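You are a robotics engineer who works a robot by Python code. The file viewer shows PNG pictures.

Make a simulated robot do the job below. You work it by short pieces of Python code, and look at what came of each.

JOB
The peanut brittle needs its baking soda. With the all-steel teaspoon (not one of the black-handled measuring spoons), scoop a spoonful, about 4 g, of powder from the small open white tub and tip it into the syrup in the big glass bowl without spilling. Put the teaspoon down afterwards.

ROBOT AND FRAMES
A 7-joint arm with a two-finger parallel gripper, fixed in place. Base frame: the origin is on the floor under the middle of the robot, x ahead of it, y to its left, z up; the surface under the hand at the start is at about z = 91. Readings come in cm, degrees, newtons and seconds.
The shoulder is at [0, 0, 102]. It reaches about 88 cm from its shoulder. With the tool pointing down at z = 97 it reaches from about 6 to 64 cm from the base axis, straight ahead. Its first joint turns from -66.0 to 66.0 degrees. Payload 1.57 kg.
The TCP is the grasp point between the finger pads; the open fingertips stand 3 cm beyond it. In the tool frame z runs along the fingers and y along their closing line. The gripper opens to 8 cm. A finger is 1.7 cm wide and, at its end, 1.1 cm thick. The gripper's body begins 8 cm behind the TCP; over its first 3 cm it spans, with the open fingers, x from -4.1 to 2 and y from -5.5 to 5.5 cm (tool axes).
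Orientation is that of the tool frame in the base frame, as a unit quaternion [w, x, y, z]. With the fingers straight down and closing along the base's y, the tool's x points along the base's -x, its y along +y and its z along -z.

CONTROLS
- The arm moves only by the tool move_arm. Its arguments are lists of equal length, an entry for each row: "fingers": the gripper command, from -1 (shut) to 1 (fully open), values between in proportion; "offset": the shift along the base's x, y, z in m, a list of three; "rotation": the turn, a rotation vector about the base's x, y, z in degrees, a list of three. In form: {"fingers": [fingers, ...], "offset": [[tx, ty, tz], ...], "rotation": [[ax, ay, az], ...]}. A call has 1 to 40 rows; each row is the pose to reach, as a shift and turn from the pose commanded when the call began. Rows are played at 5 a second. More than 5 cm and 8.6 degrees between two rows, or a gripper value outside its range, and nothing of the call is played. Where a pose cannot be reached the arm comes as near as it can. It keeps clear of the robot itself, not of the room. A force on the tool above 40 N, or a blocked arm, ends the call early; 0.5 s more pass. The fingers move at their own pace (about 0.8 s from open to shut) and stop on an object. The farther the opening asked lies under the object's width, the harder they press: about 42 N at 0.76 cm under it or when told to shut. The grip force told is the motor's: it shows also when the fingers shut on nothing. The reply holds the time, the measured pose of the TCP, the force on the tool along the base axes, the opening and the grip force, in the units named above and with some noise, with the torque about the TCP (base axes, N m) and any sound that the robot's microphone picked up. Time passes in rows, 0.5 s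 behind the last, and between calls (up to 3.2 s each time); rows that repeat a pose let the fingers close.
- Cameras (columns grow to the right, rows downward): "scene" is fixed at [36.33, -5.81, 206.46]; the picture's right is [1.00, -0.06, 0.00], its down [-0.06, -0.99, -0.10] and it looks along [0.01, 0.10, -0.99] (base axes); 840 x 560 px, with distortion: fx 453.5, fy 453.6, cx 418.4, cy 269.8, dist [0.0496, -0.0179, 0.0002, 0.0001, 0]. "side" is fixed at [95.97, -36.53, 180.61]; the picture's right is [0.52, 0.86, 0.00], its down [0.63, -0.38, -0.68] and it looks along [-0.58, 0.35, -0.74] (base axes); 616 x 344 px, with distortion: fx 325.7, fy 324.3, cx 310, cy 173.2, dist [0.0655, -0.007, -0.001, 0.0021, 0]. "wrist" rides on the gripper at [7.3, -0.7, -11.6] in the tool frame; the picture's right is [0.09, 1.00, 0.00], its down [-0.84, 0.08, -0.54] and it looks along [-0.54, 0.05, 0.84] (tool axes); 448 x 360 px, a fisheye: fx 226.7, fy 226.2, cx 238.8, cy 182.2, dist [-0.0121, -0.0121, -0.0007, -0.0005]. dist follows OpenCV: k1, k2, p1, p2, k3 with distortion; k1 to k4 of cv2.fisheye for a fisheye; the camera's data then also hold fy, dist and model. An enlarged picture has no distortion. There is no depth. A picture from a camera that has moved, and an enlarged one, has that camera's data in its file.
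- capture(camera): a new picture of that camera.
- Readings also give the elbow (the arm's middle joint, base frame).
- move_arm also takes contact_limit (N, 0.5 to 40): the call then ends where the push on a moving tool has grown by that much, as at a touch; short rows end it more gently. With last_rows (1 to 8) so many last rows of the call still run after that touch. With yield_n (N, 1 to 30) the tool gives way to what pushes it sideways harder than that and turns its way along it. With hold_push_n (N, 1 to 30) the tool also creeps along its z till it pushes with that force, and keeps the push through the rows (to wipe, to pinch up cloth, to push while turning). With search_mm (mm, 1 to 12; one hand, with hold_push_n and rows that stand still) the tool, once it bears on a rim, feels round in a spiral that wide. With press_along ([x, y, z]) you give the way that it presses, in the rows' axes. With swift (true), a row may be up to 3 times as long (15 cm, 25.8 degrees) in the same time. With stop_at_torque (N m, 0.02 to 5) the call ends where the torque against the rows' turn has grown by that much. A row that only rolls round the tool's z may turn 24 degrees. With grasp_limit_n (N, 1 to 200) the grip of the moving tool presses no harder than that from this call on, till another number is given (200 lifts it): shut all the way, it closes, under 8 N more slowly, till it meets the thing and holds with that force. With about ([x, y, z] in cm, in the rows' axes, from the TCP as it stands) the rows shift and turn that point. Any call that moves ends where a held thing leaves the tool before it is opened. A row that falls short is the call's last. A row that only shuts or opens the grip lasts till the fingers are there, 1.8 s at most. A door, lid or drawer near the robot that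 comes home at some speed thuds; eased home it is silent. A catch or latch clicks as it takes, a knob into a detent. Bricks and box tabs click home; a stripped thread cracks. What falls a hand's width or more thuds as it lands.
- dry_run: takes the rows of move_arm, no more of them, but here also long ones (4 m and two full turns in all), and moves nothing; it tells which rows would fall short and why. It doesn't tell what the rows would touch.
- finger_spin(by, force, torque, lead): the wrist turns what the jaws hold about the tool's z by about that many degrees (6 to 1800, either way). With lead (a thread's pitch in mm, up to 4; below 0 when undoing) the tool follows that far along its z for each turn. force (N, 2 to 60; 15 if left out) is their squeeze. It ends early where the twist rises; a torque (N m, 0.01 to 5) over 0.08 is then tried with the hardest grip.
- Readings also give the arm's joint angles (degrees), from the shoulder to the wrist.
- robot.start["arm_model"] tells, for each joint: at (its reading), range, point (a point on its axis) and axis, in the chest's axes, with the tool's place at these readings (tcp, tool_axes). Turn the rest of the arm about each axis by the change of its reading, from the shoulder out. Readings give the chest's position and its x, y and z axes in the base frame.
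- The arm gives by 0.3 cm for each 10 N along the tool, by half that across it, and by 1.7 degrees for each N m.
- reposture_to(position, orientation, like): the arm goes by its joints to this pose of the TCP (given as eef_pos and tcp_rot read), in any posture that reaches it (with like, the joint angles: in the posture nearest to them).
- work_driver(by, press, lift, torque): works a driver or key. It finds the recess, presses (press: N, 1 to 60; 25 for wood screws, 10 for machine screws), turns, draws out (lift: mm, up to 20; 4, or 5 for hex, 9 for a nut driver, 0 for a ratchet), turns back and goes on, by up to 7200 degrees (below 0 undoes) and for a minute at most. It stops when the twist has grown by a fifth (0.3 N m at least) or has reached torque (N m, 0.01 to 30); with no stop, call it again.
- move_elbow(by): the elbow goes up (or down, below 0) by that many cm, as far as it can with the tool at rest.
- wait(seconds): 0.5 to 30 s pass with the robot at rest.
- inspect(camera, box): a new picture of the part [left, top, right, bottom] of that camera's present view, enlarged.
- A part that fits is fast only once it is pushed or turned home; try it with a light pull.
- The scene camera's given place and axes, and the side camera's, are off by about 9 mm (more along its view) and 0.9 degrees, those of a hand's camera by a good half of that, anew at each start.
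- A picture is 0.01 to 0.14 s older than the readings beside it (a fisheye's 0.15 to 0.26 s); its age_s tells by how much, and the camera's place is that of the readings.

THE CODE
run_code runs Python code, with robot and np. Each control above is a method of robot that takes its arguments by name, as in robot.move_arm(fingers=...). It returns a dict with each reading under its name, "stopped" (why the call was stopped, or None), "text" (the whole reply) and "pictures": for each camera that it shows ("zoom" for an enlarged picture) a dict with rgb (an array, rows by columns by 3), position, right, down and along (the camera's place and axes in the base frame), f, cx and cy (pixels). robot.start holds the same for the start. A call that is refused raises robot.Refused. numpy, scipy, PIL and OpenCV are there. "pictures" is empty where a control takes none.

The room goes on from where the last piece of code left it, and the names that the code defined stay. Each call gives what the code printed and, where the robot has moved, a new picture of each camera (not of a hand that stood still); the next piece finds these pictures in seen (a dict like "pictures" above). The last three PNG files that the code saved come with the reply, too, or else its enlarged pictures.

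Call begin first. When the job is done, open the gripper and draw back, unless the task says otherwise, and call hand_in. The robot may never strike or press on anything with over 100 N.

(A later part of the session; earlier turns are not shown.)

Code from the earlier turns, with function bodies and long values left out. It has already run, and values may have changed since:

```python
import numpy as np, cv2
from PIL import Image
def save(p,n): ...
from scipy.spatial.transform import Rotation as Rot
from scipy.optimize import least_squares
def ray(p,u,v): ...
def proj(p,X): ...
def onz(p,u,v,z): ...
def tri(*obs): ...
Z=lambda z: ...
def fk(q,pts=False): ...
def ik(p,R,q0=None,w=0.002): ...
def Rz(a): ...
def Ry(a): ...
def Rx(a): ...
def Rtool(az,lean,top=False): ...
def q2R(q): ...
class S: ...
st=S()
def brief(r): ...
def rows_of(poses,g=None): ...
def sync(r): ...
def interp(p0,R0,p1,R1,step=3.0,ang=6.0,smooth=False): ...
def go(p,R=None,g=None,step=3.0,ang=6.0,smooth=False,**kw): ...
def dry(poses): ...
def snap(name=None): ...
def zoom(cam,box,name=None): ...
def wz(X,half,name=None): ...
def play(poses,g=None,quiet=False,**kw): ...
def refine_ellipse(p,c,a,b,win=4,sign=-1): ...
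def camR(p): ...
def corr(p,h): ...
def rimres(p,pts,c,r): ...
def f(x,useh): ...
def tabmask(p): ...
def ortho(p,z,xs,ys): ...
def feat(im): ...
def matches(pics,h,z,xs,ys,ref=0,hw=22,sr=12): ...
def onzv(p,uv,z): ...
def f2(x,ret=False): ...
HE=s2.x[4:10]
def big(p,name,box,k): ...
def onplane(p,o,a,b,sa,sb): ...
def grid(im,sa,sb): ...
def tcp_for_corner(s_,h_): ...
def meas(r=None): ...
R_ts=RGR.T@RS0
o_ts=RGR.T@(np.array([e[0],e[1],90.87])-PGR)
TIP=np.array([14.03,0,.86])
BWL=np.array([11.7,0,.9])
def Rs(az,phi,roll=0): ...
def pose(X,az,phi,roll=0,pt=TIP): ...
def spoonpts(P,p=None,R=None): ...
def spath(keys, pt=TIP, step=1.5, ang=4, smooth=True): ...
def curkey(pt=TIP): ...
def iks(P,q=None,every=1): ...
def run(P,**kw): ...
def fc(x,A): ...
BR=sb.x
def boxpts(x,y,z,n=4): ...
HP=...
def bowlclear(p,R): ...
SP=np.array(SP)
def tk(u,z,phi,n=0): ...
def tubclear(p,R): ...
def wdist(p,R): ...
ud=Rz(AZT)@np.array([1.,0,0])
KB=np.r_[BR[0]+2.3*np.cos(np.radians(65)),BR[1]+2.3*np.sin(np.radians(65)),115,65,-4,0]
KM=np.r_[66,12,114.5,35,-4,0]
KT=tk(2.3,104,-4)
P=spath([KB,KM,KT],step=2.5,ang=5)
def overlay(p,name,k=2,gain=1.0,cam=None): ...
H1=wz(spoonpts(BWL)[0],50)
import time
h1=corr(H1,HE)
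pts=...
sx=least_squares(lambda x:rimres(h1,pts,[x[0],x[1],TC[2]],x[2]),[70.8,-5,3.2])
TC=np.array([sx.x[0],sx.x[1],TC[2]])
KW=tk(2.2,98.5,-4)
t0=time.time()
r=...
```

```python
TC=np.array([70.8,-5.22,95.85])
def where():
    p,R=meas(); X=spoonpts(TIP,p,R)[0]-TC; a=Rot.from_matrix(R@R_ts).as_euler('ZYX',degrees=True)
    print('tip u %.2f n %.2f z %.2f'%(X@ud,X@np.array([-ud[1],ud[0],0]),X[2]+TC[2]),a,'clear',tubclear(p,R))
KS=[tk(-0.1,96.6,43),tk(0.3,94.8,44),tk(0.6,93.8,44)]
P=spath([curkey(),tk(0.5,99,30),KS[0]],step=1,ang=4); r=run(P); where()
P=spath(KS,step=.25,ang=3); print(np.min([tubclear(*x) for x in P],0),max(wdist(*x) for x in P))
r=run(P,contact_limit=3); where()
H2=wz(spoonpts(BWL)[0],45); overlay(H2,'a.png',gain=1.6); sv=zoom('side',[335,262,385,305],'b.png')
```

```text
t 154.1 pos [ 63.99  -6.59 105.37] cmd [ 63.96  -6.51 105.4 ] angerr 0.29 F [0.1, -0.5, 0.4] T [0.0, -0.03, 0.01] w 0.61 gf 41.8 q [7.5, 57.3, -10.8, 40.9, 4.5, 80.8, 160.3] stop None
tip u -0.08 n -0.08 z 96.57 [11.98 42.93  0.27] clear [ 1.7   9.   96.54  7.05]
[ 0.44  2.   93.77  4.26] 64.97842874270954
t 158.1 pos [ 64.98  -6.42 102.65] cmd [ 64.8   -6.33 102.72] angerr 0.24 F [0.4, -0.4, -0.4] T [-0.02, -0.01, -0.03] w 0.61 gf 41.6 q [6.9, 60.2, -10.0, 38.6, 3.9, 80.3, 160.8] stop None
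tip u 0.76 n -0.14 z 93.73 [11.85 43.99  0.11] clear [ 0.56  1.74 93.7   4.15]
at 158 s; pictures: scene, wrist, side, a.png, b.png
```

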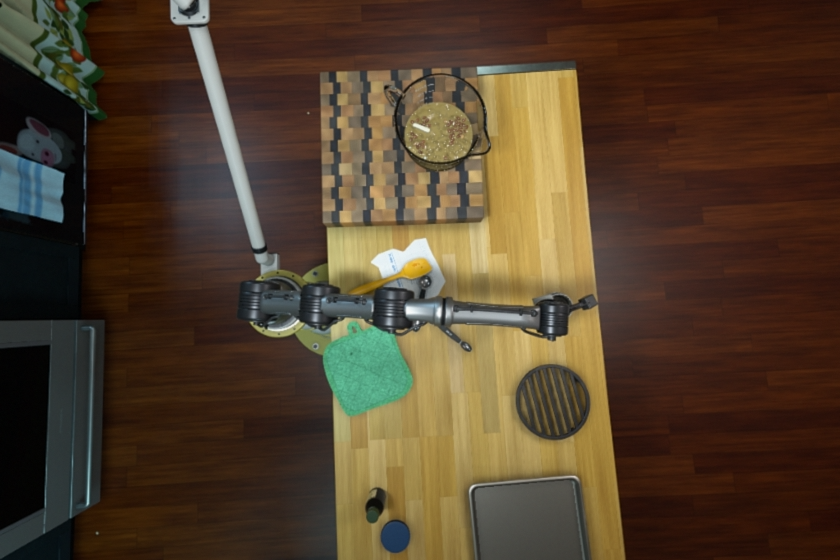

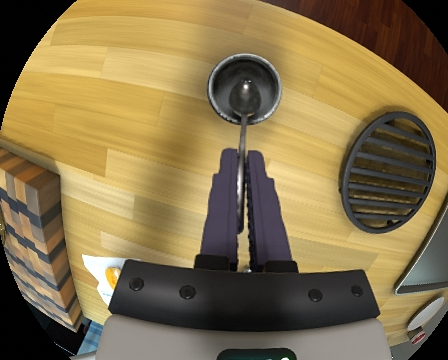

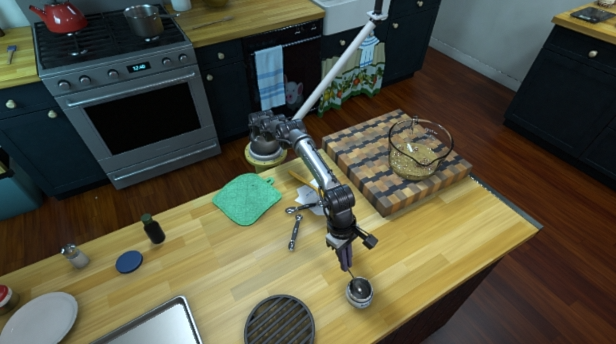

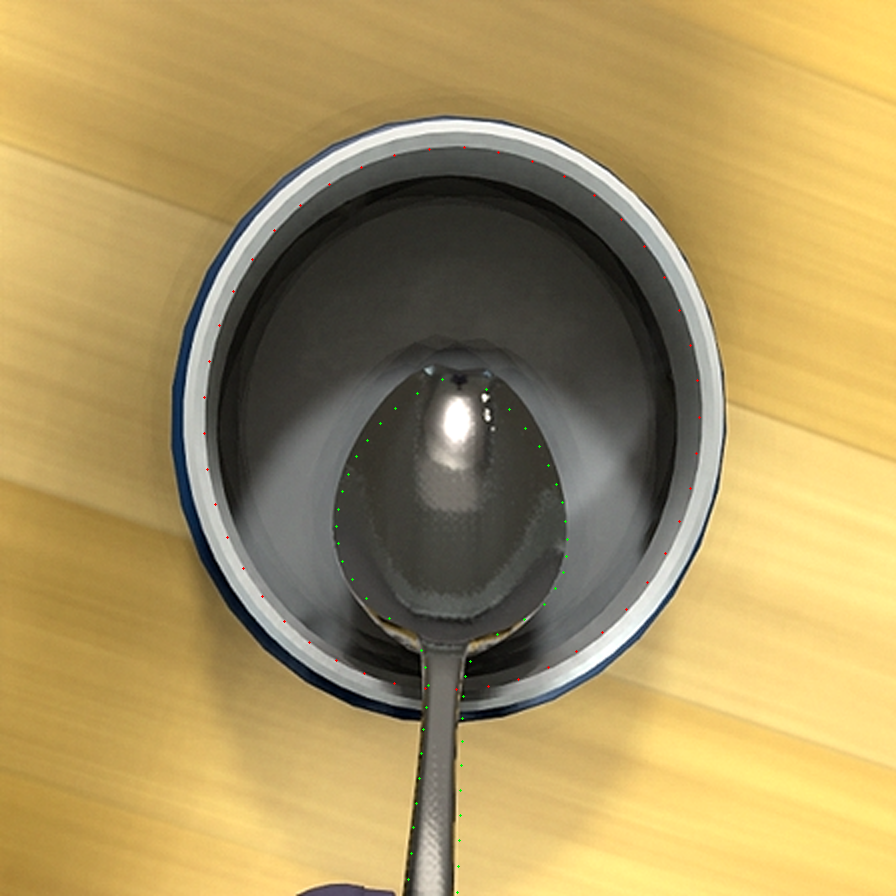

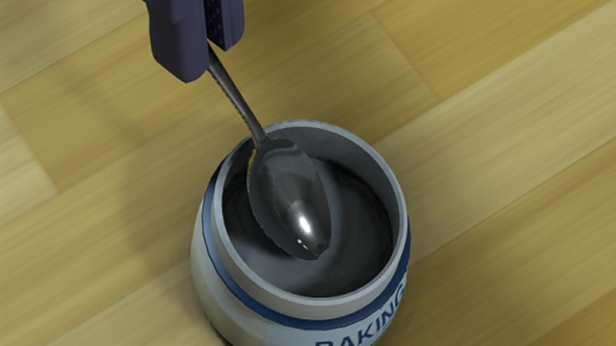

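```python
P=spath([tk(0.6,93.8,44),tk(0.85,92.8,44),tk(1.45,92.0,44)],step=.2,ang=3); print(np.min([tubclear(*x) for x in P],0),max(wdist(*x) for x in P))
r=run(P,contact_limit=3); where()
r=play([(st.p,st.R)]*8); print([l for l in r['text'].split('\n') if 'mean' in l]); where()
H3=wz(spoonpts(BWL)[0],45); overlay(H3,'a.png',gain=1.8); sv=zoom('side',[335,262,385,305],'b.png')
```

```text
[ 0.43  1.48 91.97  2.33] 65.06253032095493
t 161.6 pos [ 65.82  -6.19 100.88] cmd [ 65.63  -6.16 100.92] angerr 0.26 F [-0.2, -0.9, 0.6] T [-0.03, -0.03, 0.03] w 0.61 gf 42.4 q [6.7, 62.0, -9.5, 37.4, 3.8, 79.0, 161.0] stop None
tip u 1.65 n -0.09 z 91.97 [11.85 43.86  0.09] clear [ 0.58  1.27 91.94  2.28]
t 163.4 pos [ 65.81  -6.19 100.88] cmd [ 65.63  -6.16 100.92] angerr 0.26 F [1.0, -1.2, 0.6] T [-0.02, -0.03, -0.02] w 0.61 gf 42.4 q [6.7, 62.0, -9.4, 37.4, 3.8, 79.0, 161.0] stop None
['mean force: [-0.04, -0.15, 0.4]']
tip u 1.64 n -0.09 z 91.97 [11.85 43.86  0.09] clear [ 0.58  1.28 91.94  2.28]
at 165 s; pictures: scene, wrist, side, a.png, b.png
```

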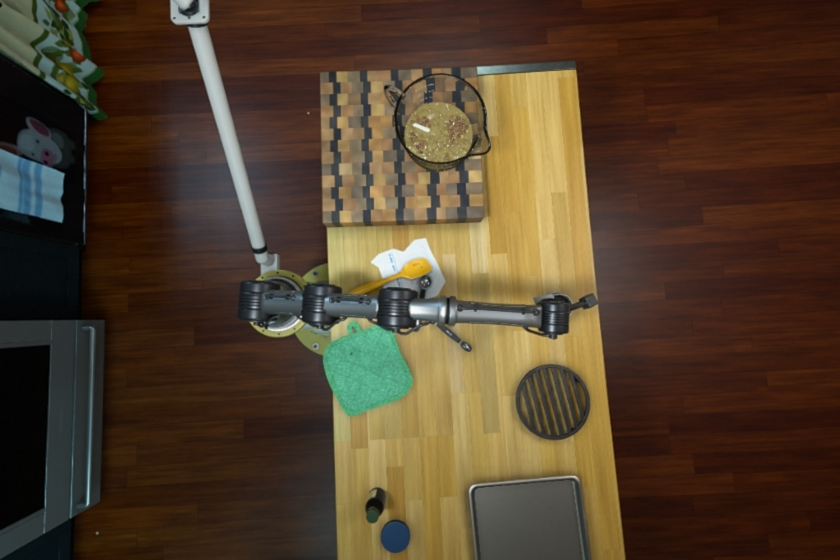

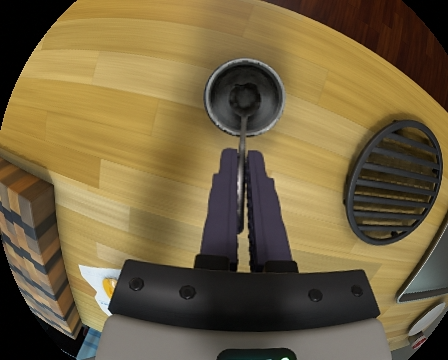

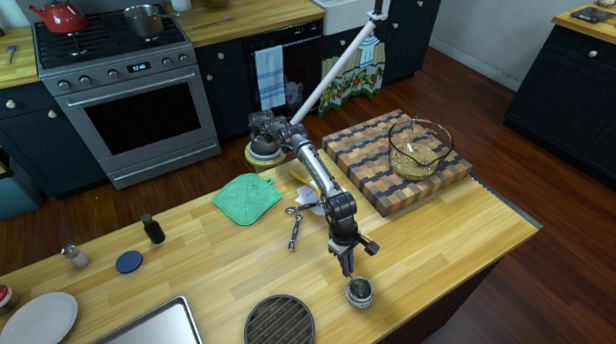

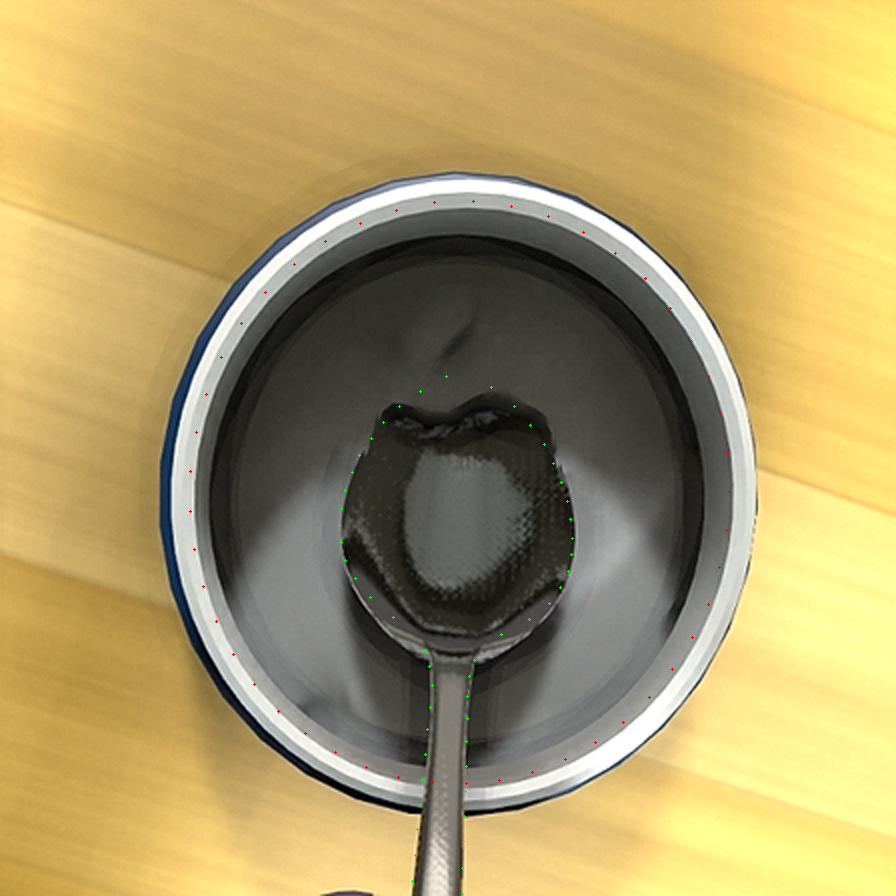

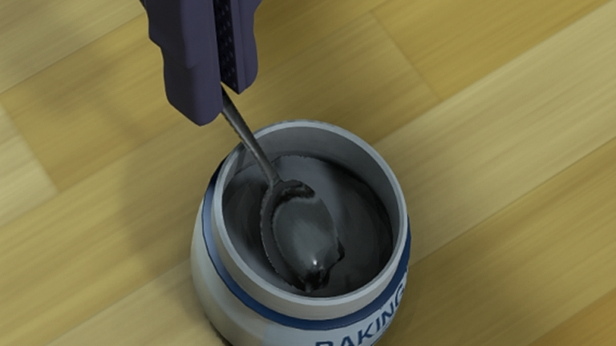

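```python
def hold(n=8):
    r=play([(st.p,st.R)]*n,quiet=True); print([l for l in r['text'].split('\n') if 'mean' in l],r['ft_torque']); where(); return r
P=spath([tk(1.45,92.0,44),tk(1.75,91.6,44)],step=.1,ang=3); print(np.min([tubclear(*x) for x in P],0),max(wdist(*x) for x in P))
r=run(P,contact_limit=2.5); hold()
H4=wz(spoonpts(BWL)[0],45); overlay(H4,'a.png',gain=1.8); sv=zoom('side',[335,262,385,305],'b.png')
```

```text
[ 0.35  1.19 91.57  1.91] 65.20749776328054
t 170.3 pos [ 65.87  -6.17 100.44] cmd [ 65.92  -6.09 100.52] angerr 0.26 F [0.4, -0.4, 1.1] T [0.0, -0.04, 0.01] w 0.61 gf 42.0 q [6.6, 62.3, -9.3, 37.3, 3.8, 78.6, 161.0] stop None
['mean force: [-0.14, -0.14, 0.91]'] [0.02, -0.06, 0.01]
tip u 1.70 n -0.10 z 91.51 [11.85 43.86  0.09] clear [ 0.24  1.22 91.48  1.81]
at 174 s; pictures: scene, wrist, side, a.png, b.png
```

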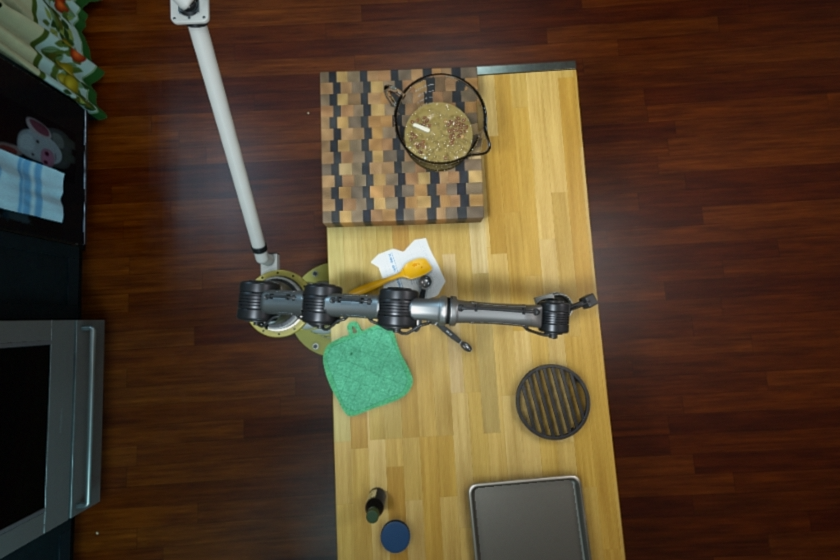

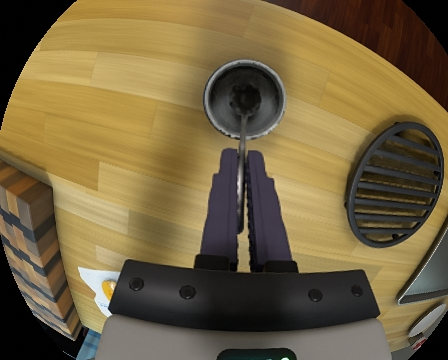

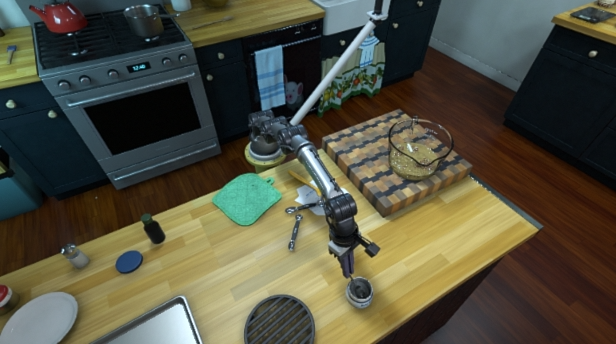

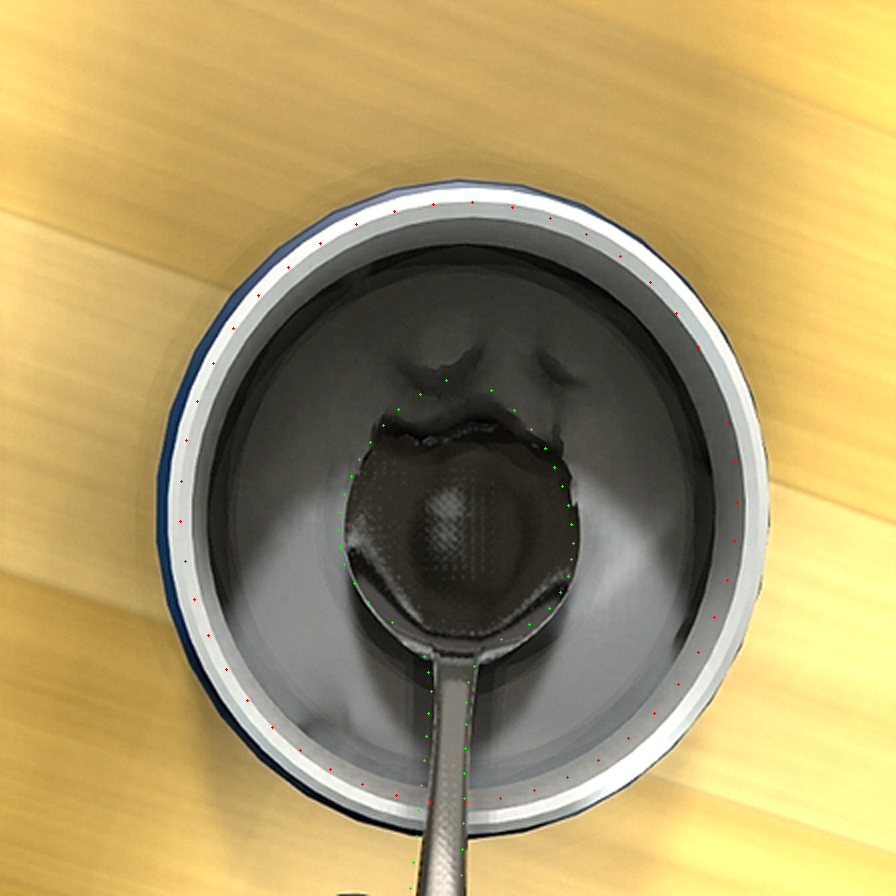

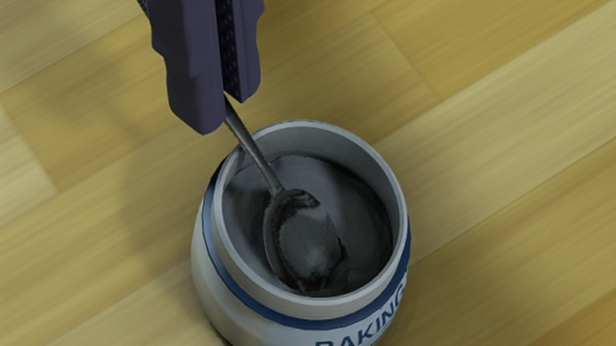

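```python
P=spath([tk(1.75,91.6,44),tk(2.2,91.62,43),tk(2.6,91.7,40)],step=.12,ang=1); print(len(P),np.min([tubclear(*x) for x in P],0),max(wdist(*x) for x in P))
r=run(P,contact_limit=2.5); hold()
H5=wz(spoonpts(BWL)[0],45); overlay(H5,'a.png',gain=1.8); sv=zoom('side',[335,262,385,305],'b.png')
```

```text
12 [ 0.36  0.34 91.57  1.45] 65.20330053875921
t 180.0 pos [ 66.12  -6.1  100.  ] cmd [ 66.16  -6.04 100.13] angerr 0.15 F [0.2, 0.8, 1.1] T [0.04, -0.06, 0.01] w 0.61 gf 41.9 q [6.9, 58.0, -7.4, 45.0, 5.2, 69.8, 159.8] stop None
['mean force: [-0.27, 0.18, 0.37]'] [0.02, 0.0, 0.04]
tip u 2.59 n -0.08 z 91.58 [11.83 40.05 -0.14] clear [ 0.34  0.34 91.54  1.34]
at 184 s; pictures: scene, wrist, side, a.png, b.png
```

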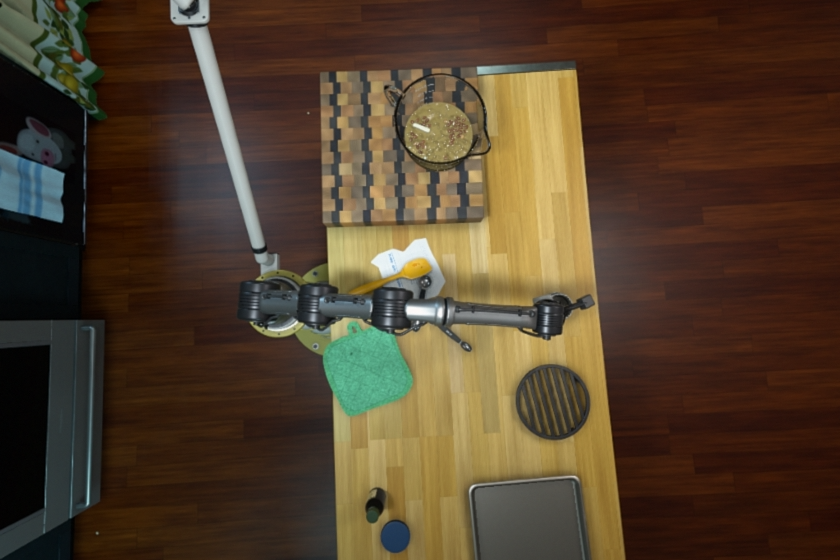

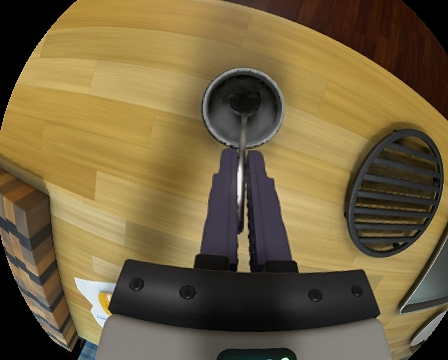

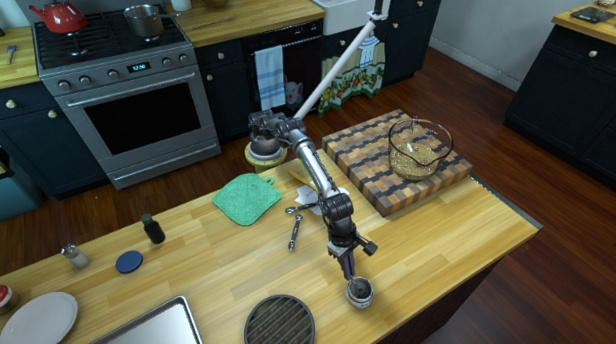

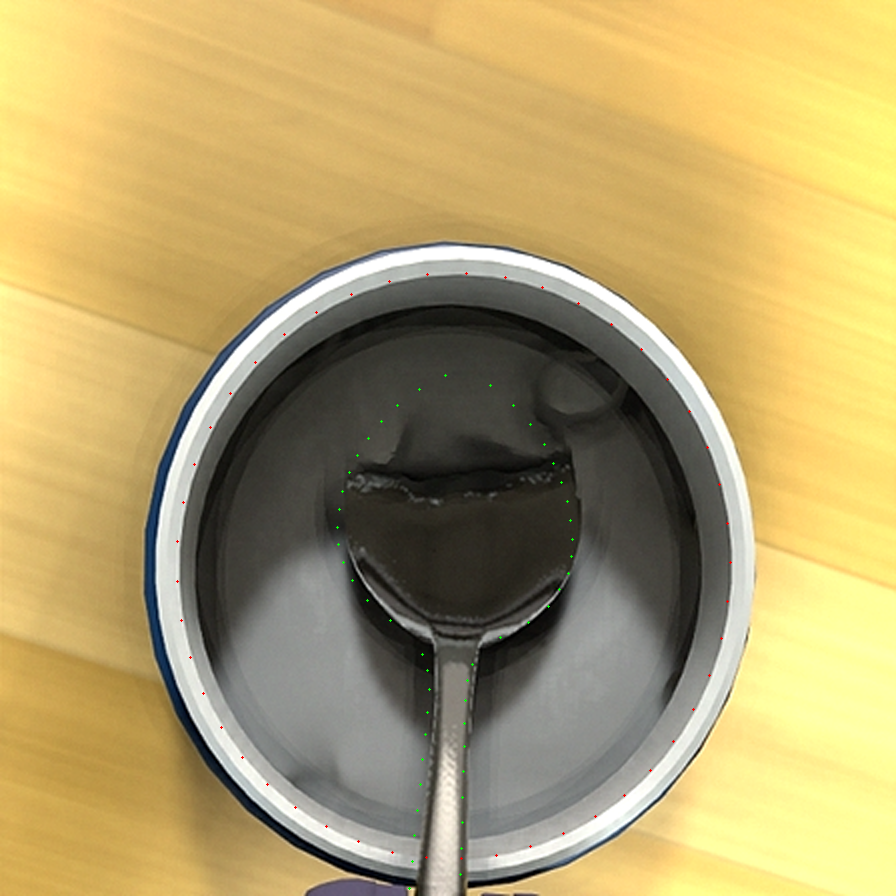

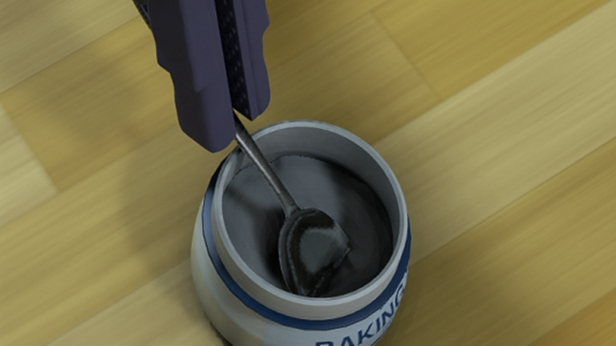

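```python
KS=[tk(2.6,91.7,40),tk(2.6,92.5,34),tk(2.5,93.2,28.5),tk(2.5,94,20.5),tk(2.5,95,10.5),tk(2.5,96,1),tk(2.45,96.8,-4),tk(2.3,97.5,-5)]
P=spath(KS,step=.25,ang=1.6); print(len(P),np.min([tubclear(*x) for x in P],0),max(wdist(*x) for x in P))
P1_=spath(KS[:4],step=.25,ang=1.5)
r=run(P1_,contact_limit=3); where()
H6=wz(spoonpts(BWL)[0],45); overlay(H6,'a.png',gain=1.5); sv=zoom('side',[335,262,385,305],'b.png')
```

```text
48 [ 0.41  0.34 91.67  1.45] 63.81942528289459
t 191.8 pos [63.84 -6.64 99.46] cmd [63.72 -6.56 99.51] angerr 0.23 F [-0.6, -0.6, 0.3] T [0.01, -0.02, 0.0] w 0.61 gf 41.7 q [10.2, 36.9, 4.0, 77.9, 25.5, 30.6, 139.2] stop None
tip u 2.62 n -0.10 z 93.99 [11.97 20.3   0.1 ] clear [ 0.41  0.31 93.8   2.03]
at 192 s; pictures: scene, wrist, side, a.png, b.png
```

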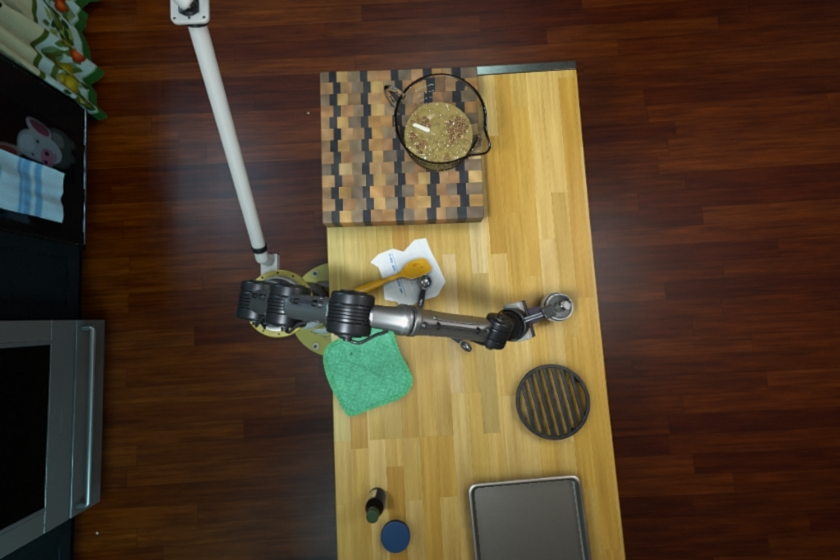

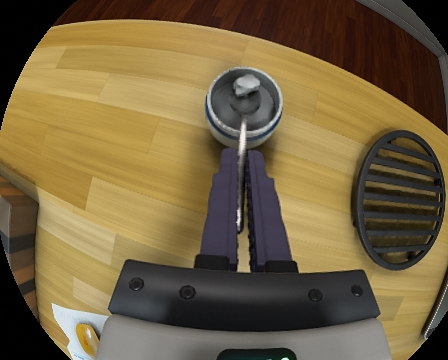

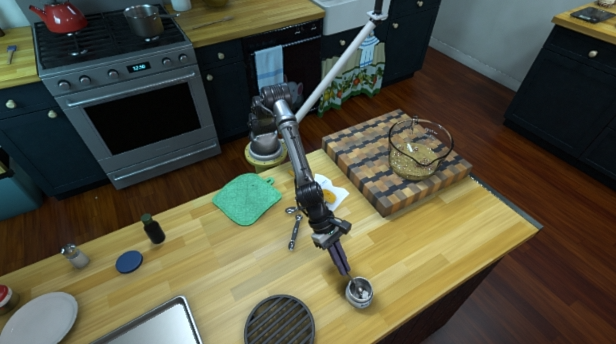

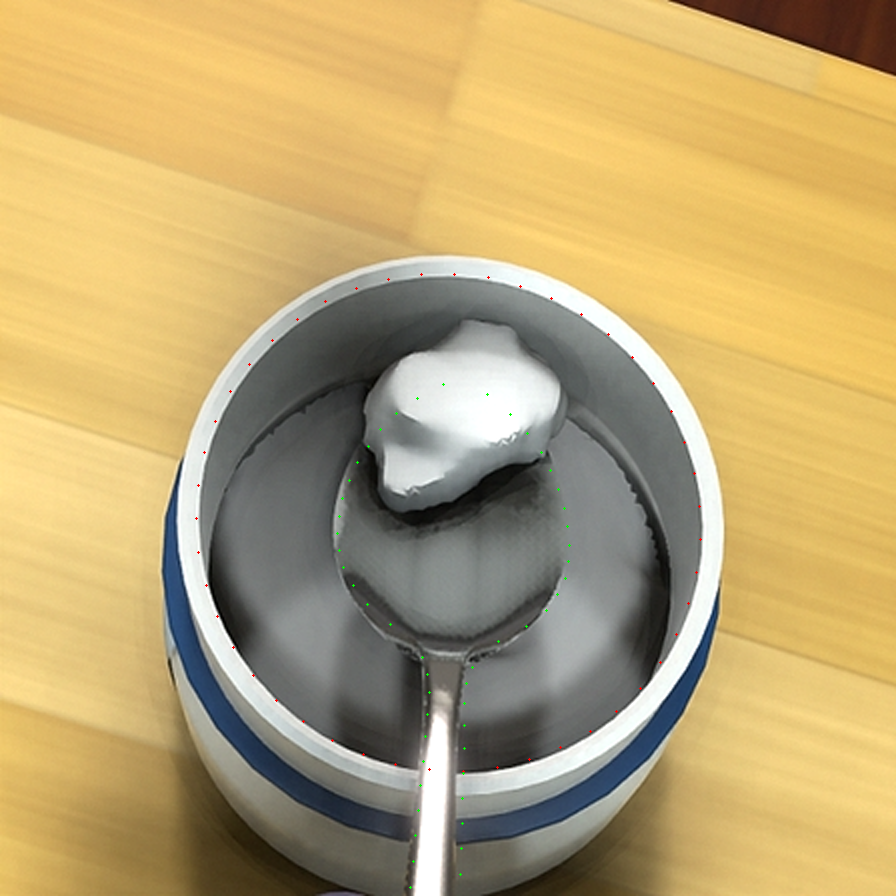

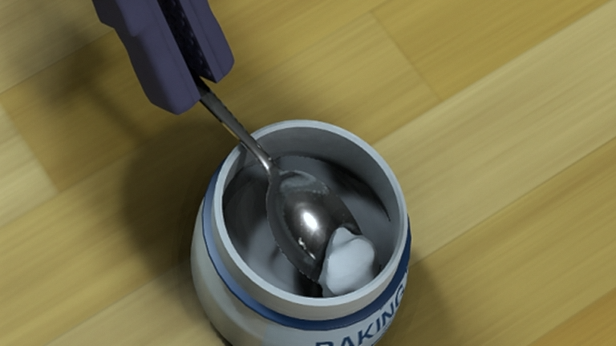

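```python
KS=[tk(2.5,94,20.5),tk(2.35,95,11.5),tk(2.2,96,2),tk(2.1,96.8,-4),tk(2.0,97.6,-8)]
P=spath(KS,step=.25,ang=1.5); print(len(P),np.min([tubclear(*x) for x in P],0))
r=run(P); where()
def look(tag=''):
    X=spoonpts(BWL)[0]
    a=wz(X+[0,0,.3],30,'a.png'); big(a,'a.png',(0,0,448,448),2)
    out=[a]
    for cam,nm,hw_,off in (('side','b.png',(25,15),(0,0)),('scene','c.png',(24,16),(0,0))):
        p0=robot.start['pictures'][cam]; u,v=proj(p0,X)[0]+OFF[cam]
        out.append(zoom(cam,[u-hw_[0],v-hw_[1],u+hw_[0],v+hw_[1]],nm))
    return out
OFF={'side':np.array([360.,286])-proj(robot.start['pictures']['side'],TC)[0],'scene':np.array([560.,306.5])-proj(robot.start['pictures']['scene'],TC)[0]}
print(OFF)
L1=look()
```

```text
31 [ 0.42  0.45 93.82  2.13]
t 198.5 pos [62.   -7.05 97.78] cmd [61.81 -6.97 97.81] angerr 0.09 F [-0.1, -0.1, -0.8] T [-0.01, 0.0, 0.0] w 0.61 gf 41.4 q [14.8, 13.2, 47.7, 75.0, 123.0, 28.9, 40.9] stop None
tip u 2.17 n -0.12 z 97.58 [12.01 -8.07  0.05] clear [ 1.23  1.78 95.62  2.78]
{'side': array([-1.38,  3.13]), 'scene': array([-0.34,  2.01])}
at 199 s; pictures: scene, wrist, side, a.png, b.png, c.png
```

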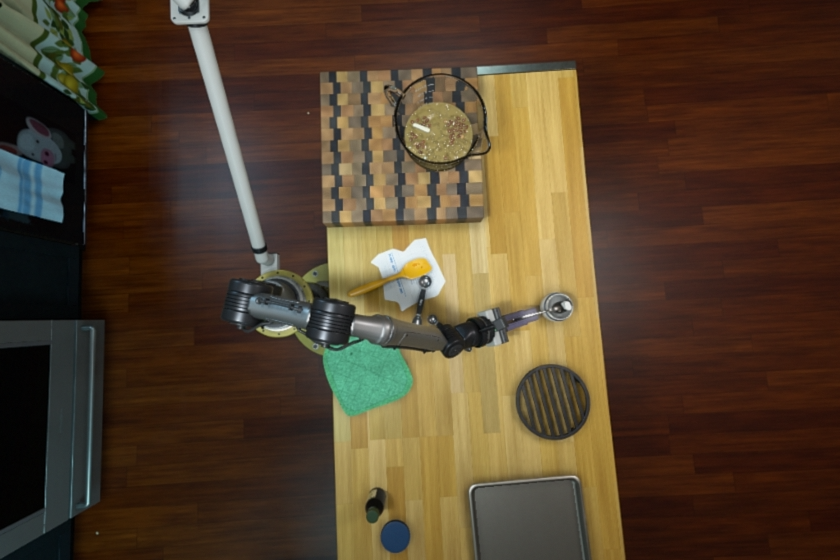

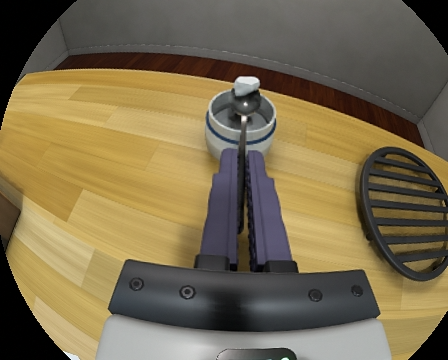

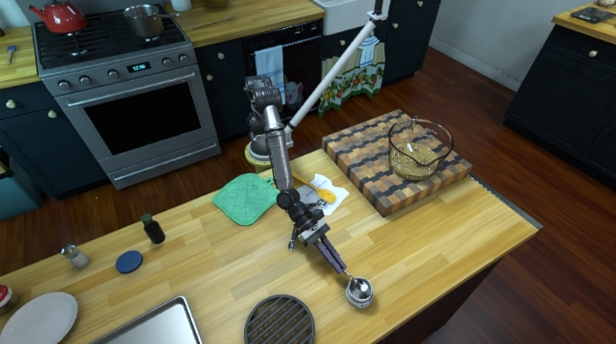

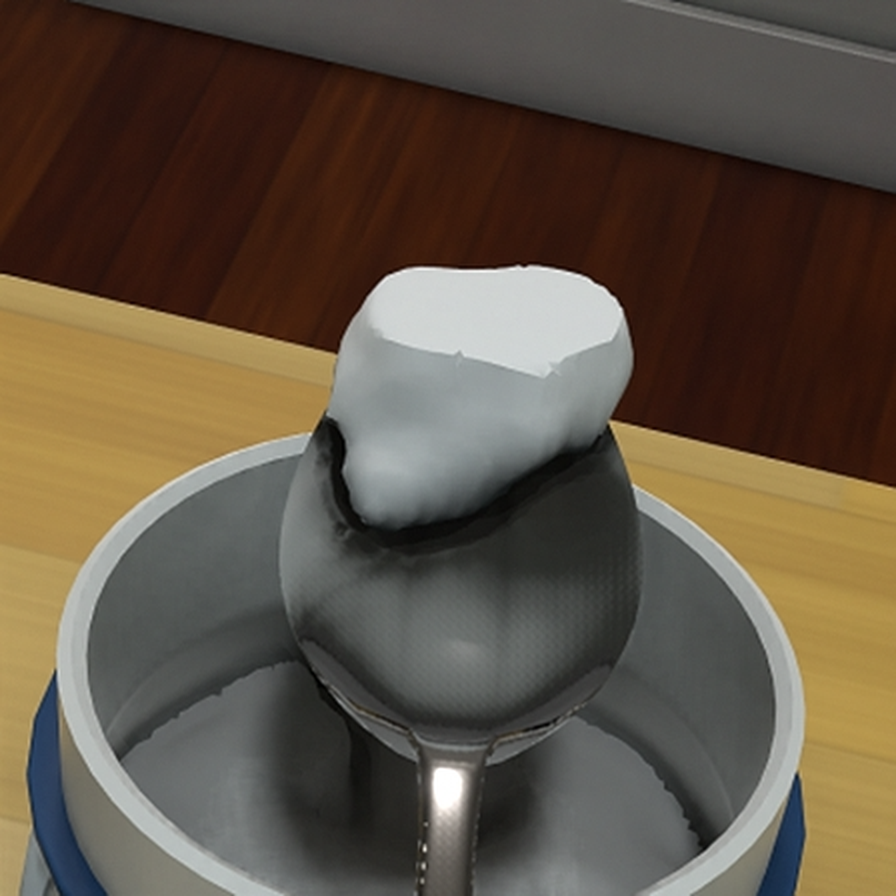

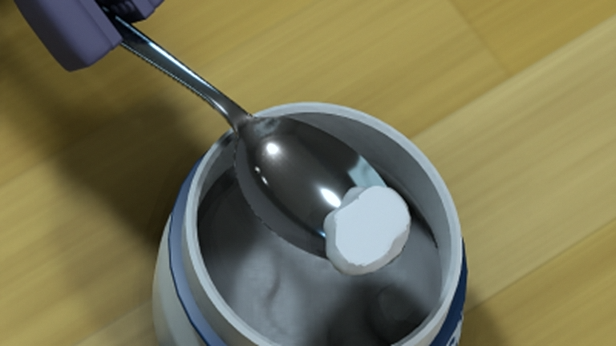

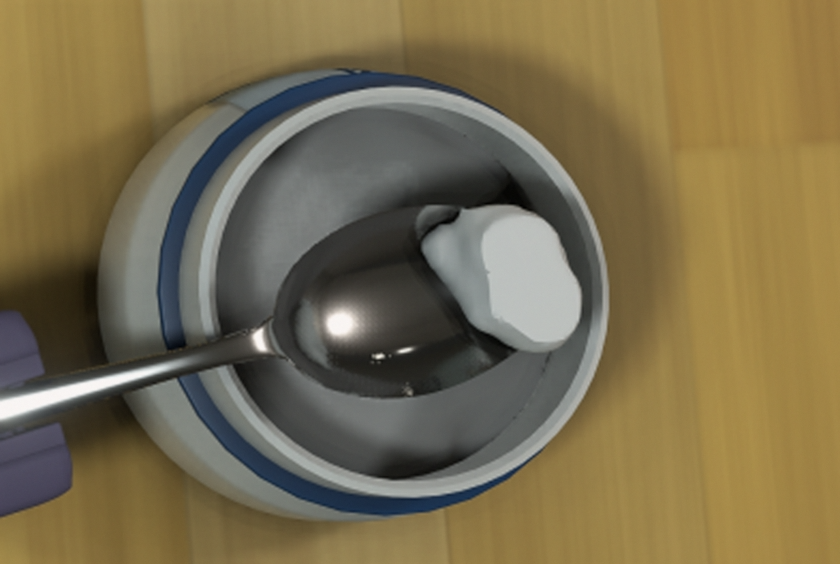

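```python
r=run(spath([curkey(),tk(1.2,99.5,-8),tk(1.0,102,-8)],step=.4,ang=1.5)); where()
L2=look()
```

```text
t 202.3 pos [ 60.94  -7.38 102.19] cmd [ 60.83  -7.18 102.21] angerr 0.09 F [-0.3, 0.5, -1.3] T [0.04, 0.04, -0.01] w 0.61 gf 42.4 q [15.3, 10.2, 42.1, 79.5, 115.6, 27.3, 48.8] stop None
tip u 1.06 n -0.22 z 101.99 [12.01 -8.07  0.05] clear [  4.99   5.94 100.03   6.02]
at 202 s; pictures: scene, wrist, side, a.png, b.png, c.png
```

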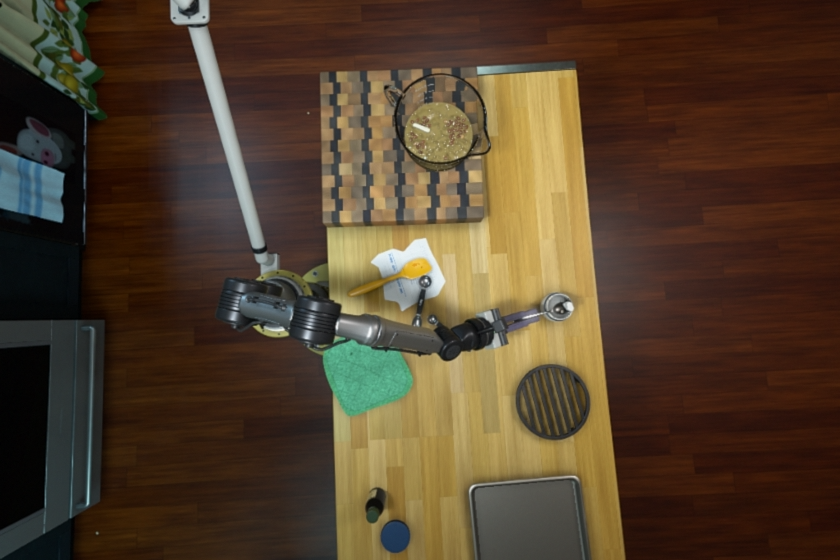

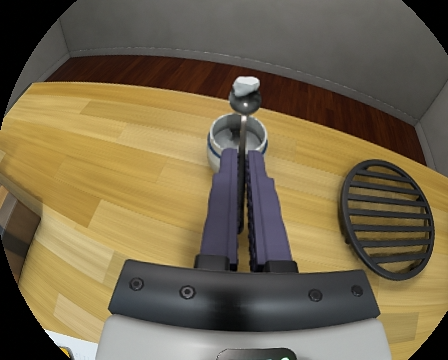

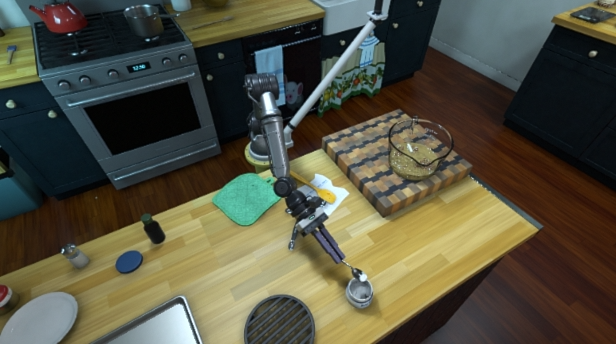

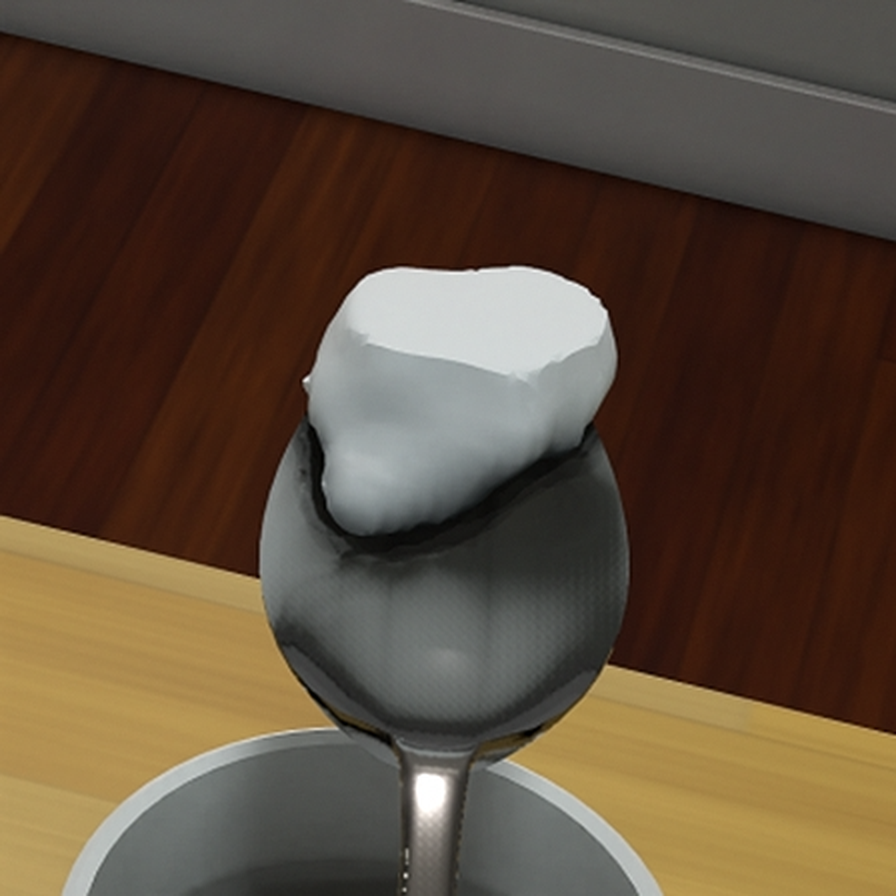

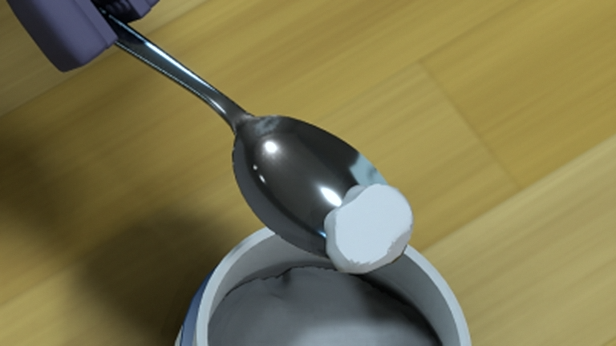

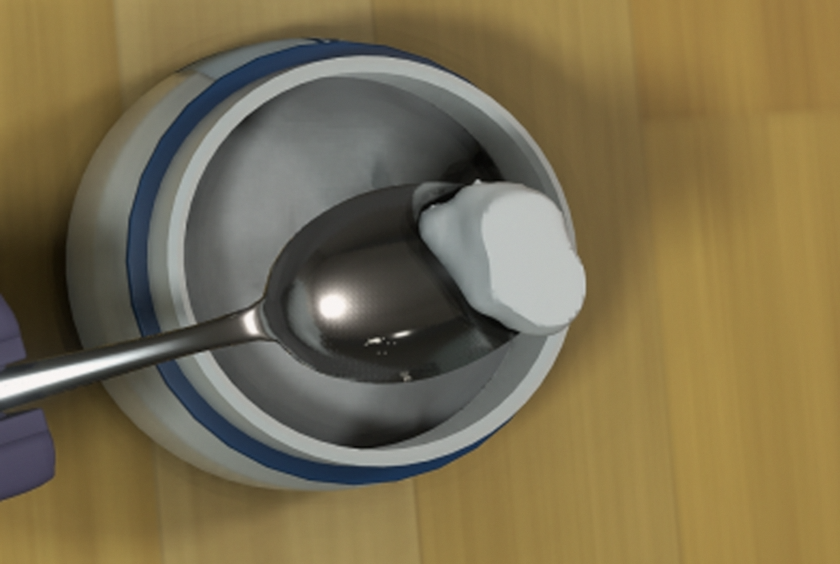

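```python
def Rsc(A,tau,beta): return Rz(A)@Ry(tau)@Rz(beta)
def pose2(k):
    t_,l_,z_,A,tau,beta=k
    X=np.r_[TC[:2]+(Rz(A)@[t_,l_,0])[:2],z_]; R=Rsc(A,tau,beta)@R_ts.T
    return X-R@(o_ts+R_ts@TIP),R
def clr(p,R):
    X=spoonpts(SP,p,R); rr=np.hypot(X[:,0]-TC[0],X[:,1]-TC[1])
    ro=np.interp(X[:,2],[93.8,94.8,95.0],[3.7,3.5,3.19]); ri=np.interp(X[:,2],[91.3,92.0,93.3,93.9],[2.9,3.15,3.15,2.88])
    dr=np.maximum(np.maximum(ri-rr,rr-ro),0); dz=np.maximum(X[:,2]-TC[2],0); d=np.hypot(dr,dz)
    fr=SP[:,0]>12.5
    H=p+HP@R.T; rh=np.hypot(H[:,0]-TC[0],H[:,1]-TC[1]); dh=np.hypot(np.maximum(rh-3.5,0),np.maximum(H[:,2]-TC[2],0))
    return np.array([d[~fr].min(),d[fr].min(),X[:,2].min(),dh.min(),wdist(p,R)])
print(R_ts.T@(np.array([0,0,-22.1])-o_ts)-TIP)
for k in [(0,-.9,97,65,62,-24),(-.2,-.9,94,65,63,-24),(-.2,-.9,91.75,65,63,-24),(0.6,-.9,91.7,65,58,-22),(1.4,-.7,91.7,65,51,-19),(2.1,-.6,91.7,65,45,-16),(2.6,-.5,91.75,65,41,-14),
          (2.6,-.5,92.5,65,35,-14),(2.45,-.5,93.2,65,30,-14),(2.45,-.5,94,62,22,-14),(2.35,-.5,95,58,12,-14),(2.2,-.5,96,54,3,-14),(2.1,-.5,97,50,-4,-14)]:
    p,R=pose2(k); q,er=ik(p,R,[8,40,10,50,20,80,100.]); print(k,clr(p,R),q.round(0),round(er,2))
t0=time.time(); r=robot.capture(camera='wrist'); print(r.keys(),time.time()-t0); print(r['text'])
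t0=time.time(); r=robot.wait(seconds=.5); print(time.time()-t0); print(r['text']); print(r.keys())
```

```text
[-29.24   0.11  14.26]
(0, -0.9, 97, 65, 62, -24) [ 2.57  2.18 96.94  7.49 65.81] [  0.  58.  -2.  25. -16.  85. 127.] 0.0
(-0.2, -0.9, 94, 65, 63, -24) [ 0.71  1.14 93.94  4.6  64.85] [  0.  54.   3.  32. -17.  78. 129.] 0.0
(-0.2, -0.9, 91.75, 65, 63, -24) [ 0.42  1.38 91.69  2.48 64.11] [  0.  52.   6.  35. -17.  73. 130.] 0.0
(0.6, -0.9, 91.7, 65, 58, -22) [ 0.62  1.63 91.65  2.23 64.21] [  2.  52.   5.  35. -11.  73. 127.] 0.0
(1.4, -0.7, 91.7, 65, 51, -19) [ 0.54  1.46 91.66  1.99 64.17] [  6.  52.   5.  35.  -2.  71. 121.] 0.0
(2.1, -0.6, 91.7, 65, 45, -16) [ 0.43  0.87 91.66  1.66 64.43] [  8.  54.   4.  34.   5.  72. 116.] 0.0
(2.6, -0.5, 91.75, 65, 41, -14) [ 0.34  0.42 91.71  1.43 64.63] [ 10.  56.   4.  33.  11.  73. 112.] 0.0
(2.6, -0.5, 92.5, 65, 35, -14) [ 0.37  0.51 92.45  1.73 63.76] [ 13.  52.   6.  37.  18.  69. 108.] 0.0
(2.45, -0.5, 93.2, 65, 30, -14) [ 0.46  0.66 93.14  2.04 63.1 ] [ 15.  50.   8.  40.  24.  67. 104.] 0.0
(2.45, -0.5, 94, 62, 22, -14) [ 0.46  0.39 93.84  2.18 61.24] [18. 45. 13. 46. 34. 61. 98.] 0.0
(2.35, -0.5, 95, 58, 12, -14) [ 0.5   0.49 94.59  2.39 58.56] [21. 40. 20. 53. 48. 56. 89.] 0.0
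(2.2, -0.5, 96, 54, 3, -14) [ 0.69  0.65 95.27  2.62 55.85] [23. 34. 28. 56. 63. 53. 79.] 0.0
(2.1, -0.5, 97, 50, -4, -14) [ 1.05  1.31 95.76  2.8  53.38] [24. 30. 36. 58. 76. 51. 70.] 0.0
dict_keys(['stopped', 'text', 'taken', 'pictures']) 2.0620510578155518
taken
1.0165448188781738
time: 202.8
eef_pos: [60.94, -7.37, 102.18]
tcp_rot: [-0.056, 0.845, 0.09, 0.524]
ft_force: [0.4, 0.3, -0.6]
mean force: [-0.2, 0.46, -0.02]
ft_torque: [0.02, 0.03, 0.01]
grip_width: 0.61
grasp_force: 42.3
joint angles: [15.3, 10.2, 42.1, 79.5, 115.6, 27.3, 48.7]
elbow: [18.97, -5.51, 129.29]
chest position: [-0.05, -0.06, 102.09]
chest axes: [[1.0, 0.0, 0.0], [0.0, 1.0, 0.0], [0.0, 0.0, 1.0]]
dict_keys(['stopped', 'text', 'time', 'eef_pos', 'tcp_rot', 'ft_force', 'mean force', 'ft_torque', 'grip_width', 'grasp_force', 'joint angles', 'elbow', 'chest position', 'chest axes', 'pictures'])
at 203 s; pictures: scene, wrist, side
```

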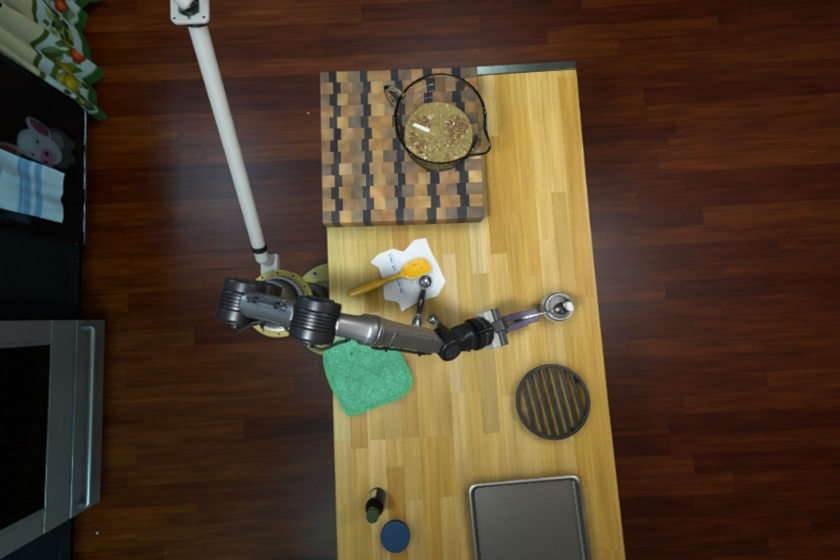

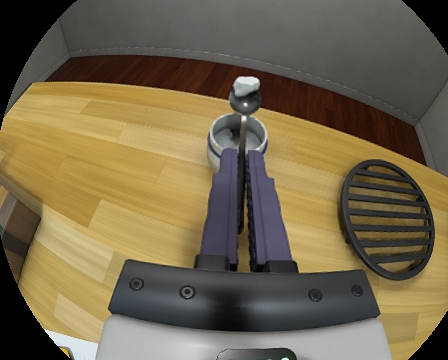

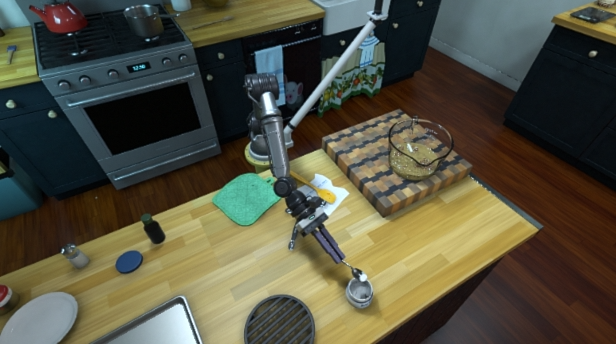

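```python
def path2(keys,step=.3,ang=2,smooth=True):
    K=np.array(keys,float); seg=np.maximum(np.linalg.norm(np.diff(K[:,:3],axis=0),axis=1)/step,np.linalg.norm(np.diff(K[:,3:],axis=0),axis=1)/ang)
    cs=np.r_[0,np.cumsum(np.maximum(seg,1e-6))]; n=max(1,int(np.ceil(cs[-1]*(1.57 if smooth else 1)))); u=np.arange(1,n+1)/n
    if smooth: u=(1-np.cos(np.pi*u))/2
    Q=np.stack([np.interp(u*cs[-1],cs,K[:,i]) for i in range(6)],1)
    return [pose2(k) for k in Q]
def chk(P):
    c=np.array([clr(*x) for x in P]); print(len(P),'rows; min clear',c[:,:4].min(0),'max wrist',c[:,4].max().round(1))
def where2(A=65):
    p,R=meas(); X=spoonpts(TIP,p,R)[0]; d=Rz(-A)@(X-TC); print('tip t %.2f l %.2f z %.2f'%(d[0],d[1],X[2]),clr(p,R))
KA=[(1,0,102,12,-8,0),(1,0,98.3,30,3,-4),(.8,-.3,96.6,48,24,-12),(.6,-.6,95.6,60,40,-19)]
KB_=[KA[-1],(.3,-.8,94.8,65,52,-23),(-.15,-.9,94.3,65,63,-24)]
P=path2(KA,step=.6,ang=3); chk(P); Pb=path2(KB_,step=.3,ang=2); chk(Pb)
print(dry(P[:40]))
r=run(P); where2()
if not r['stopped']:
    A1=wz(spoonpts(BWL)[0],45); overlay(A1,'b.png',gain=1.5)
    r=run(Pb,contact_limit=3); where2()
    A2=wz(spoonpts(BWL)[0],45); overlay(A2,'a.png',gain=1.8); sv=zoom('side',[335,262,385,305],'c.png')
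```

```text
38 rows; min clear [ 1.21  1.67 95.55  5.01] max wrist 62.4
20 rows; min clear [ 0.89  1.17 94.24  4.88] max wrist 65.0
every row is in reach
t 210.9 pos [ 65.13  -9.03 103.43] cmd [ 64.98  -9.03 103.61] angerr 0.22 F [-0.9, 0.4, 1.1] T [0.03, -0.01, 0.04] w 0.61 gf 42.1 q [10.5, 47.6, -0.3, 49.8, 8.5, 63.6, 120.0] stop None
tip t 0.60 l -0.83 z 95.43 [ 1.15  1.48 95.38  5.11 62.4 ]
t 215.4 pos [ 66.18  -6.55 104.05] cmd [ 66.1   -6.47 104.01] angerr 0.26 F [-0.4, -0.3, -1.0] T [0.0, 0.01, 0.05] w 0.61 gf 42.7 q [0.3, 57.7, -4.9, 35.4, -16.8, 78.1, 128.5] stop None
tip t -0.16 l -0.98 z 94.34 [ 0.89  1.09 94.28  4.91 65.1 ]
at 215 s; pictures: scene, wrist, side, b.png, a.png, c.png
```

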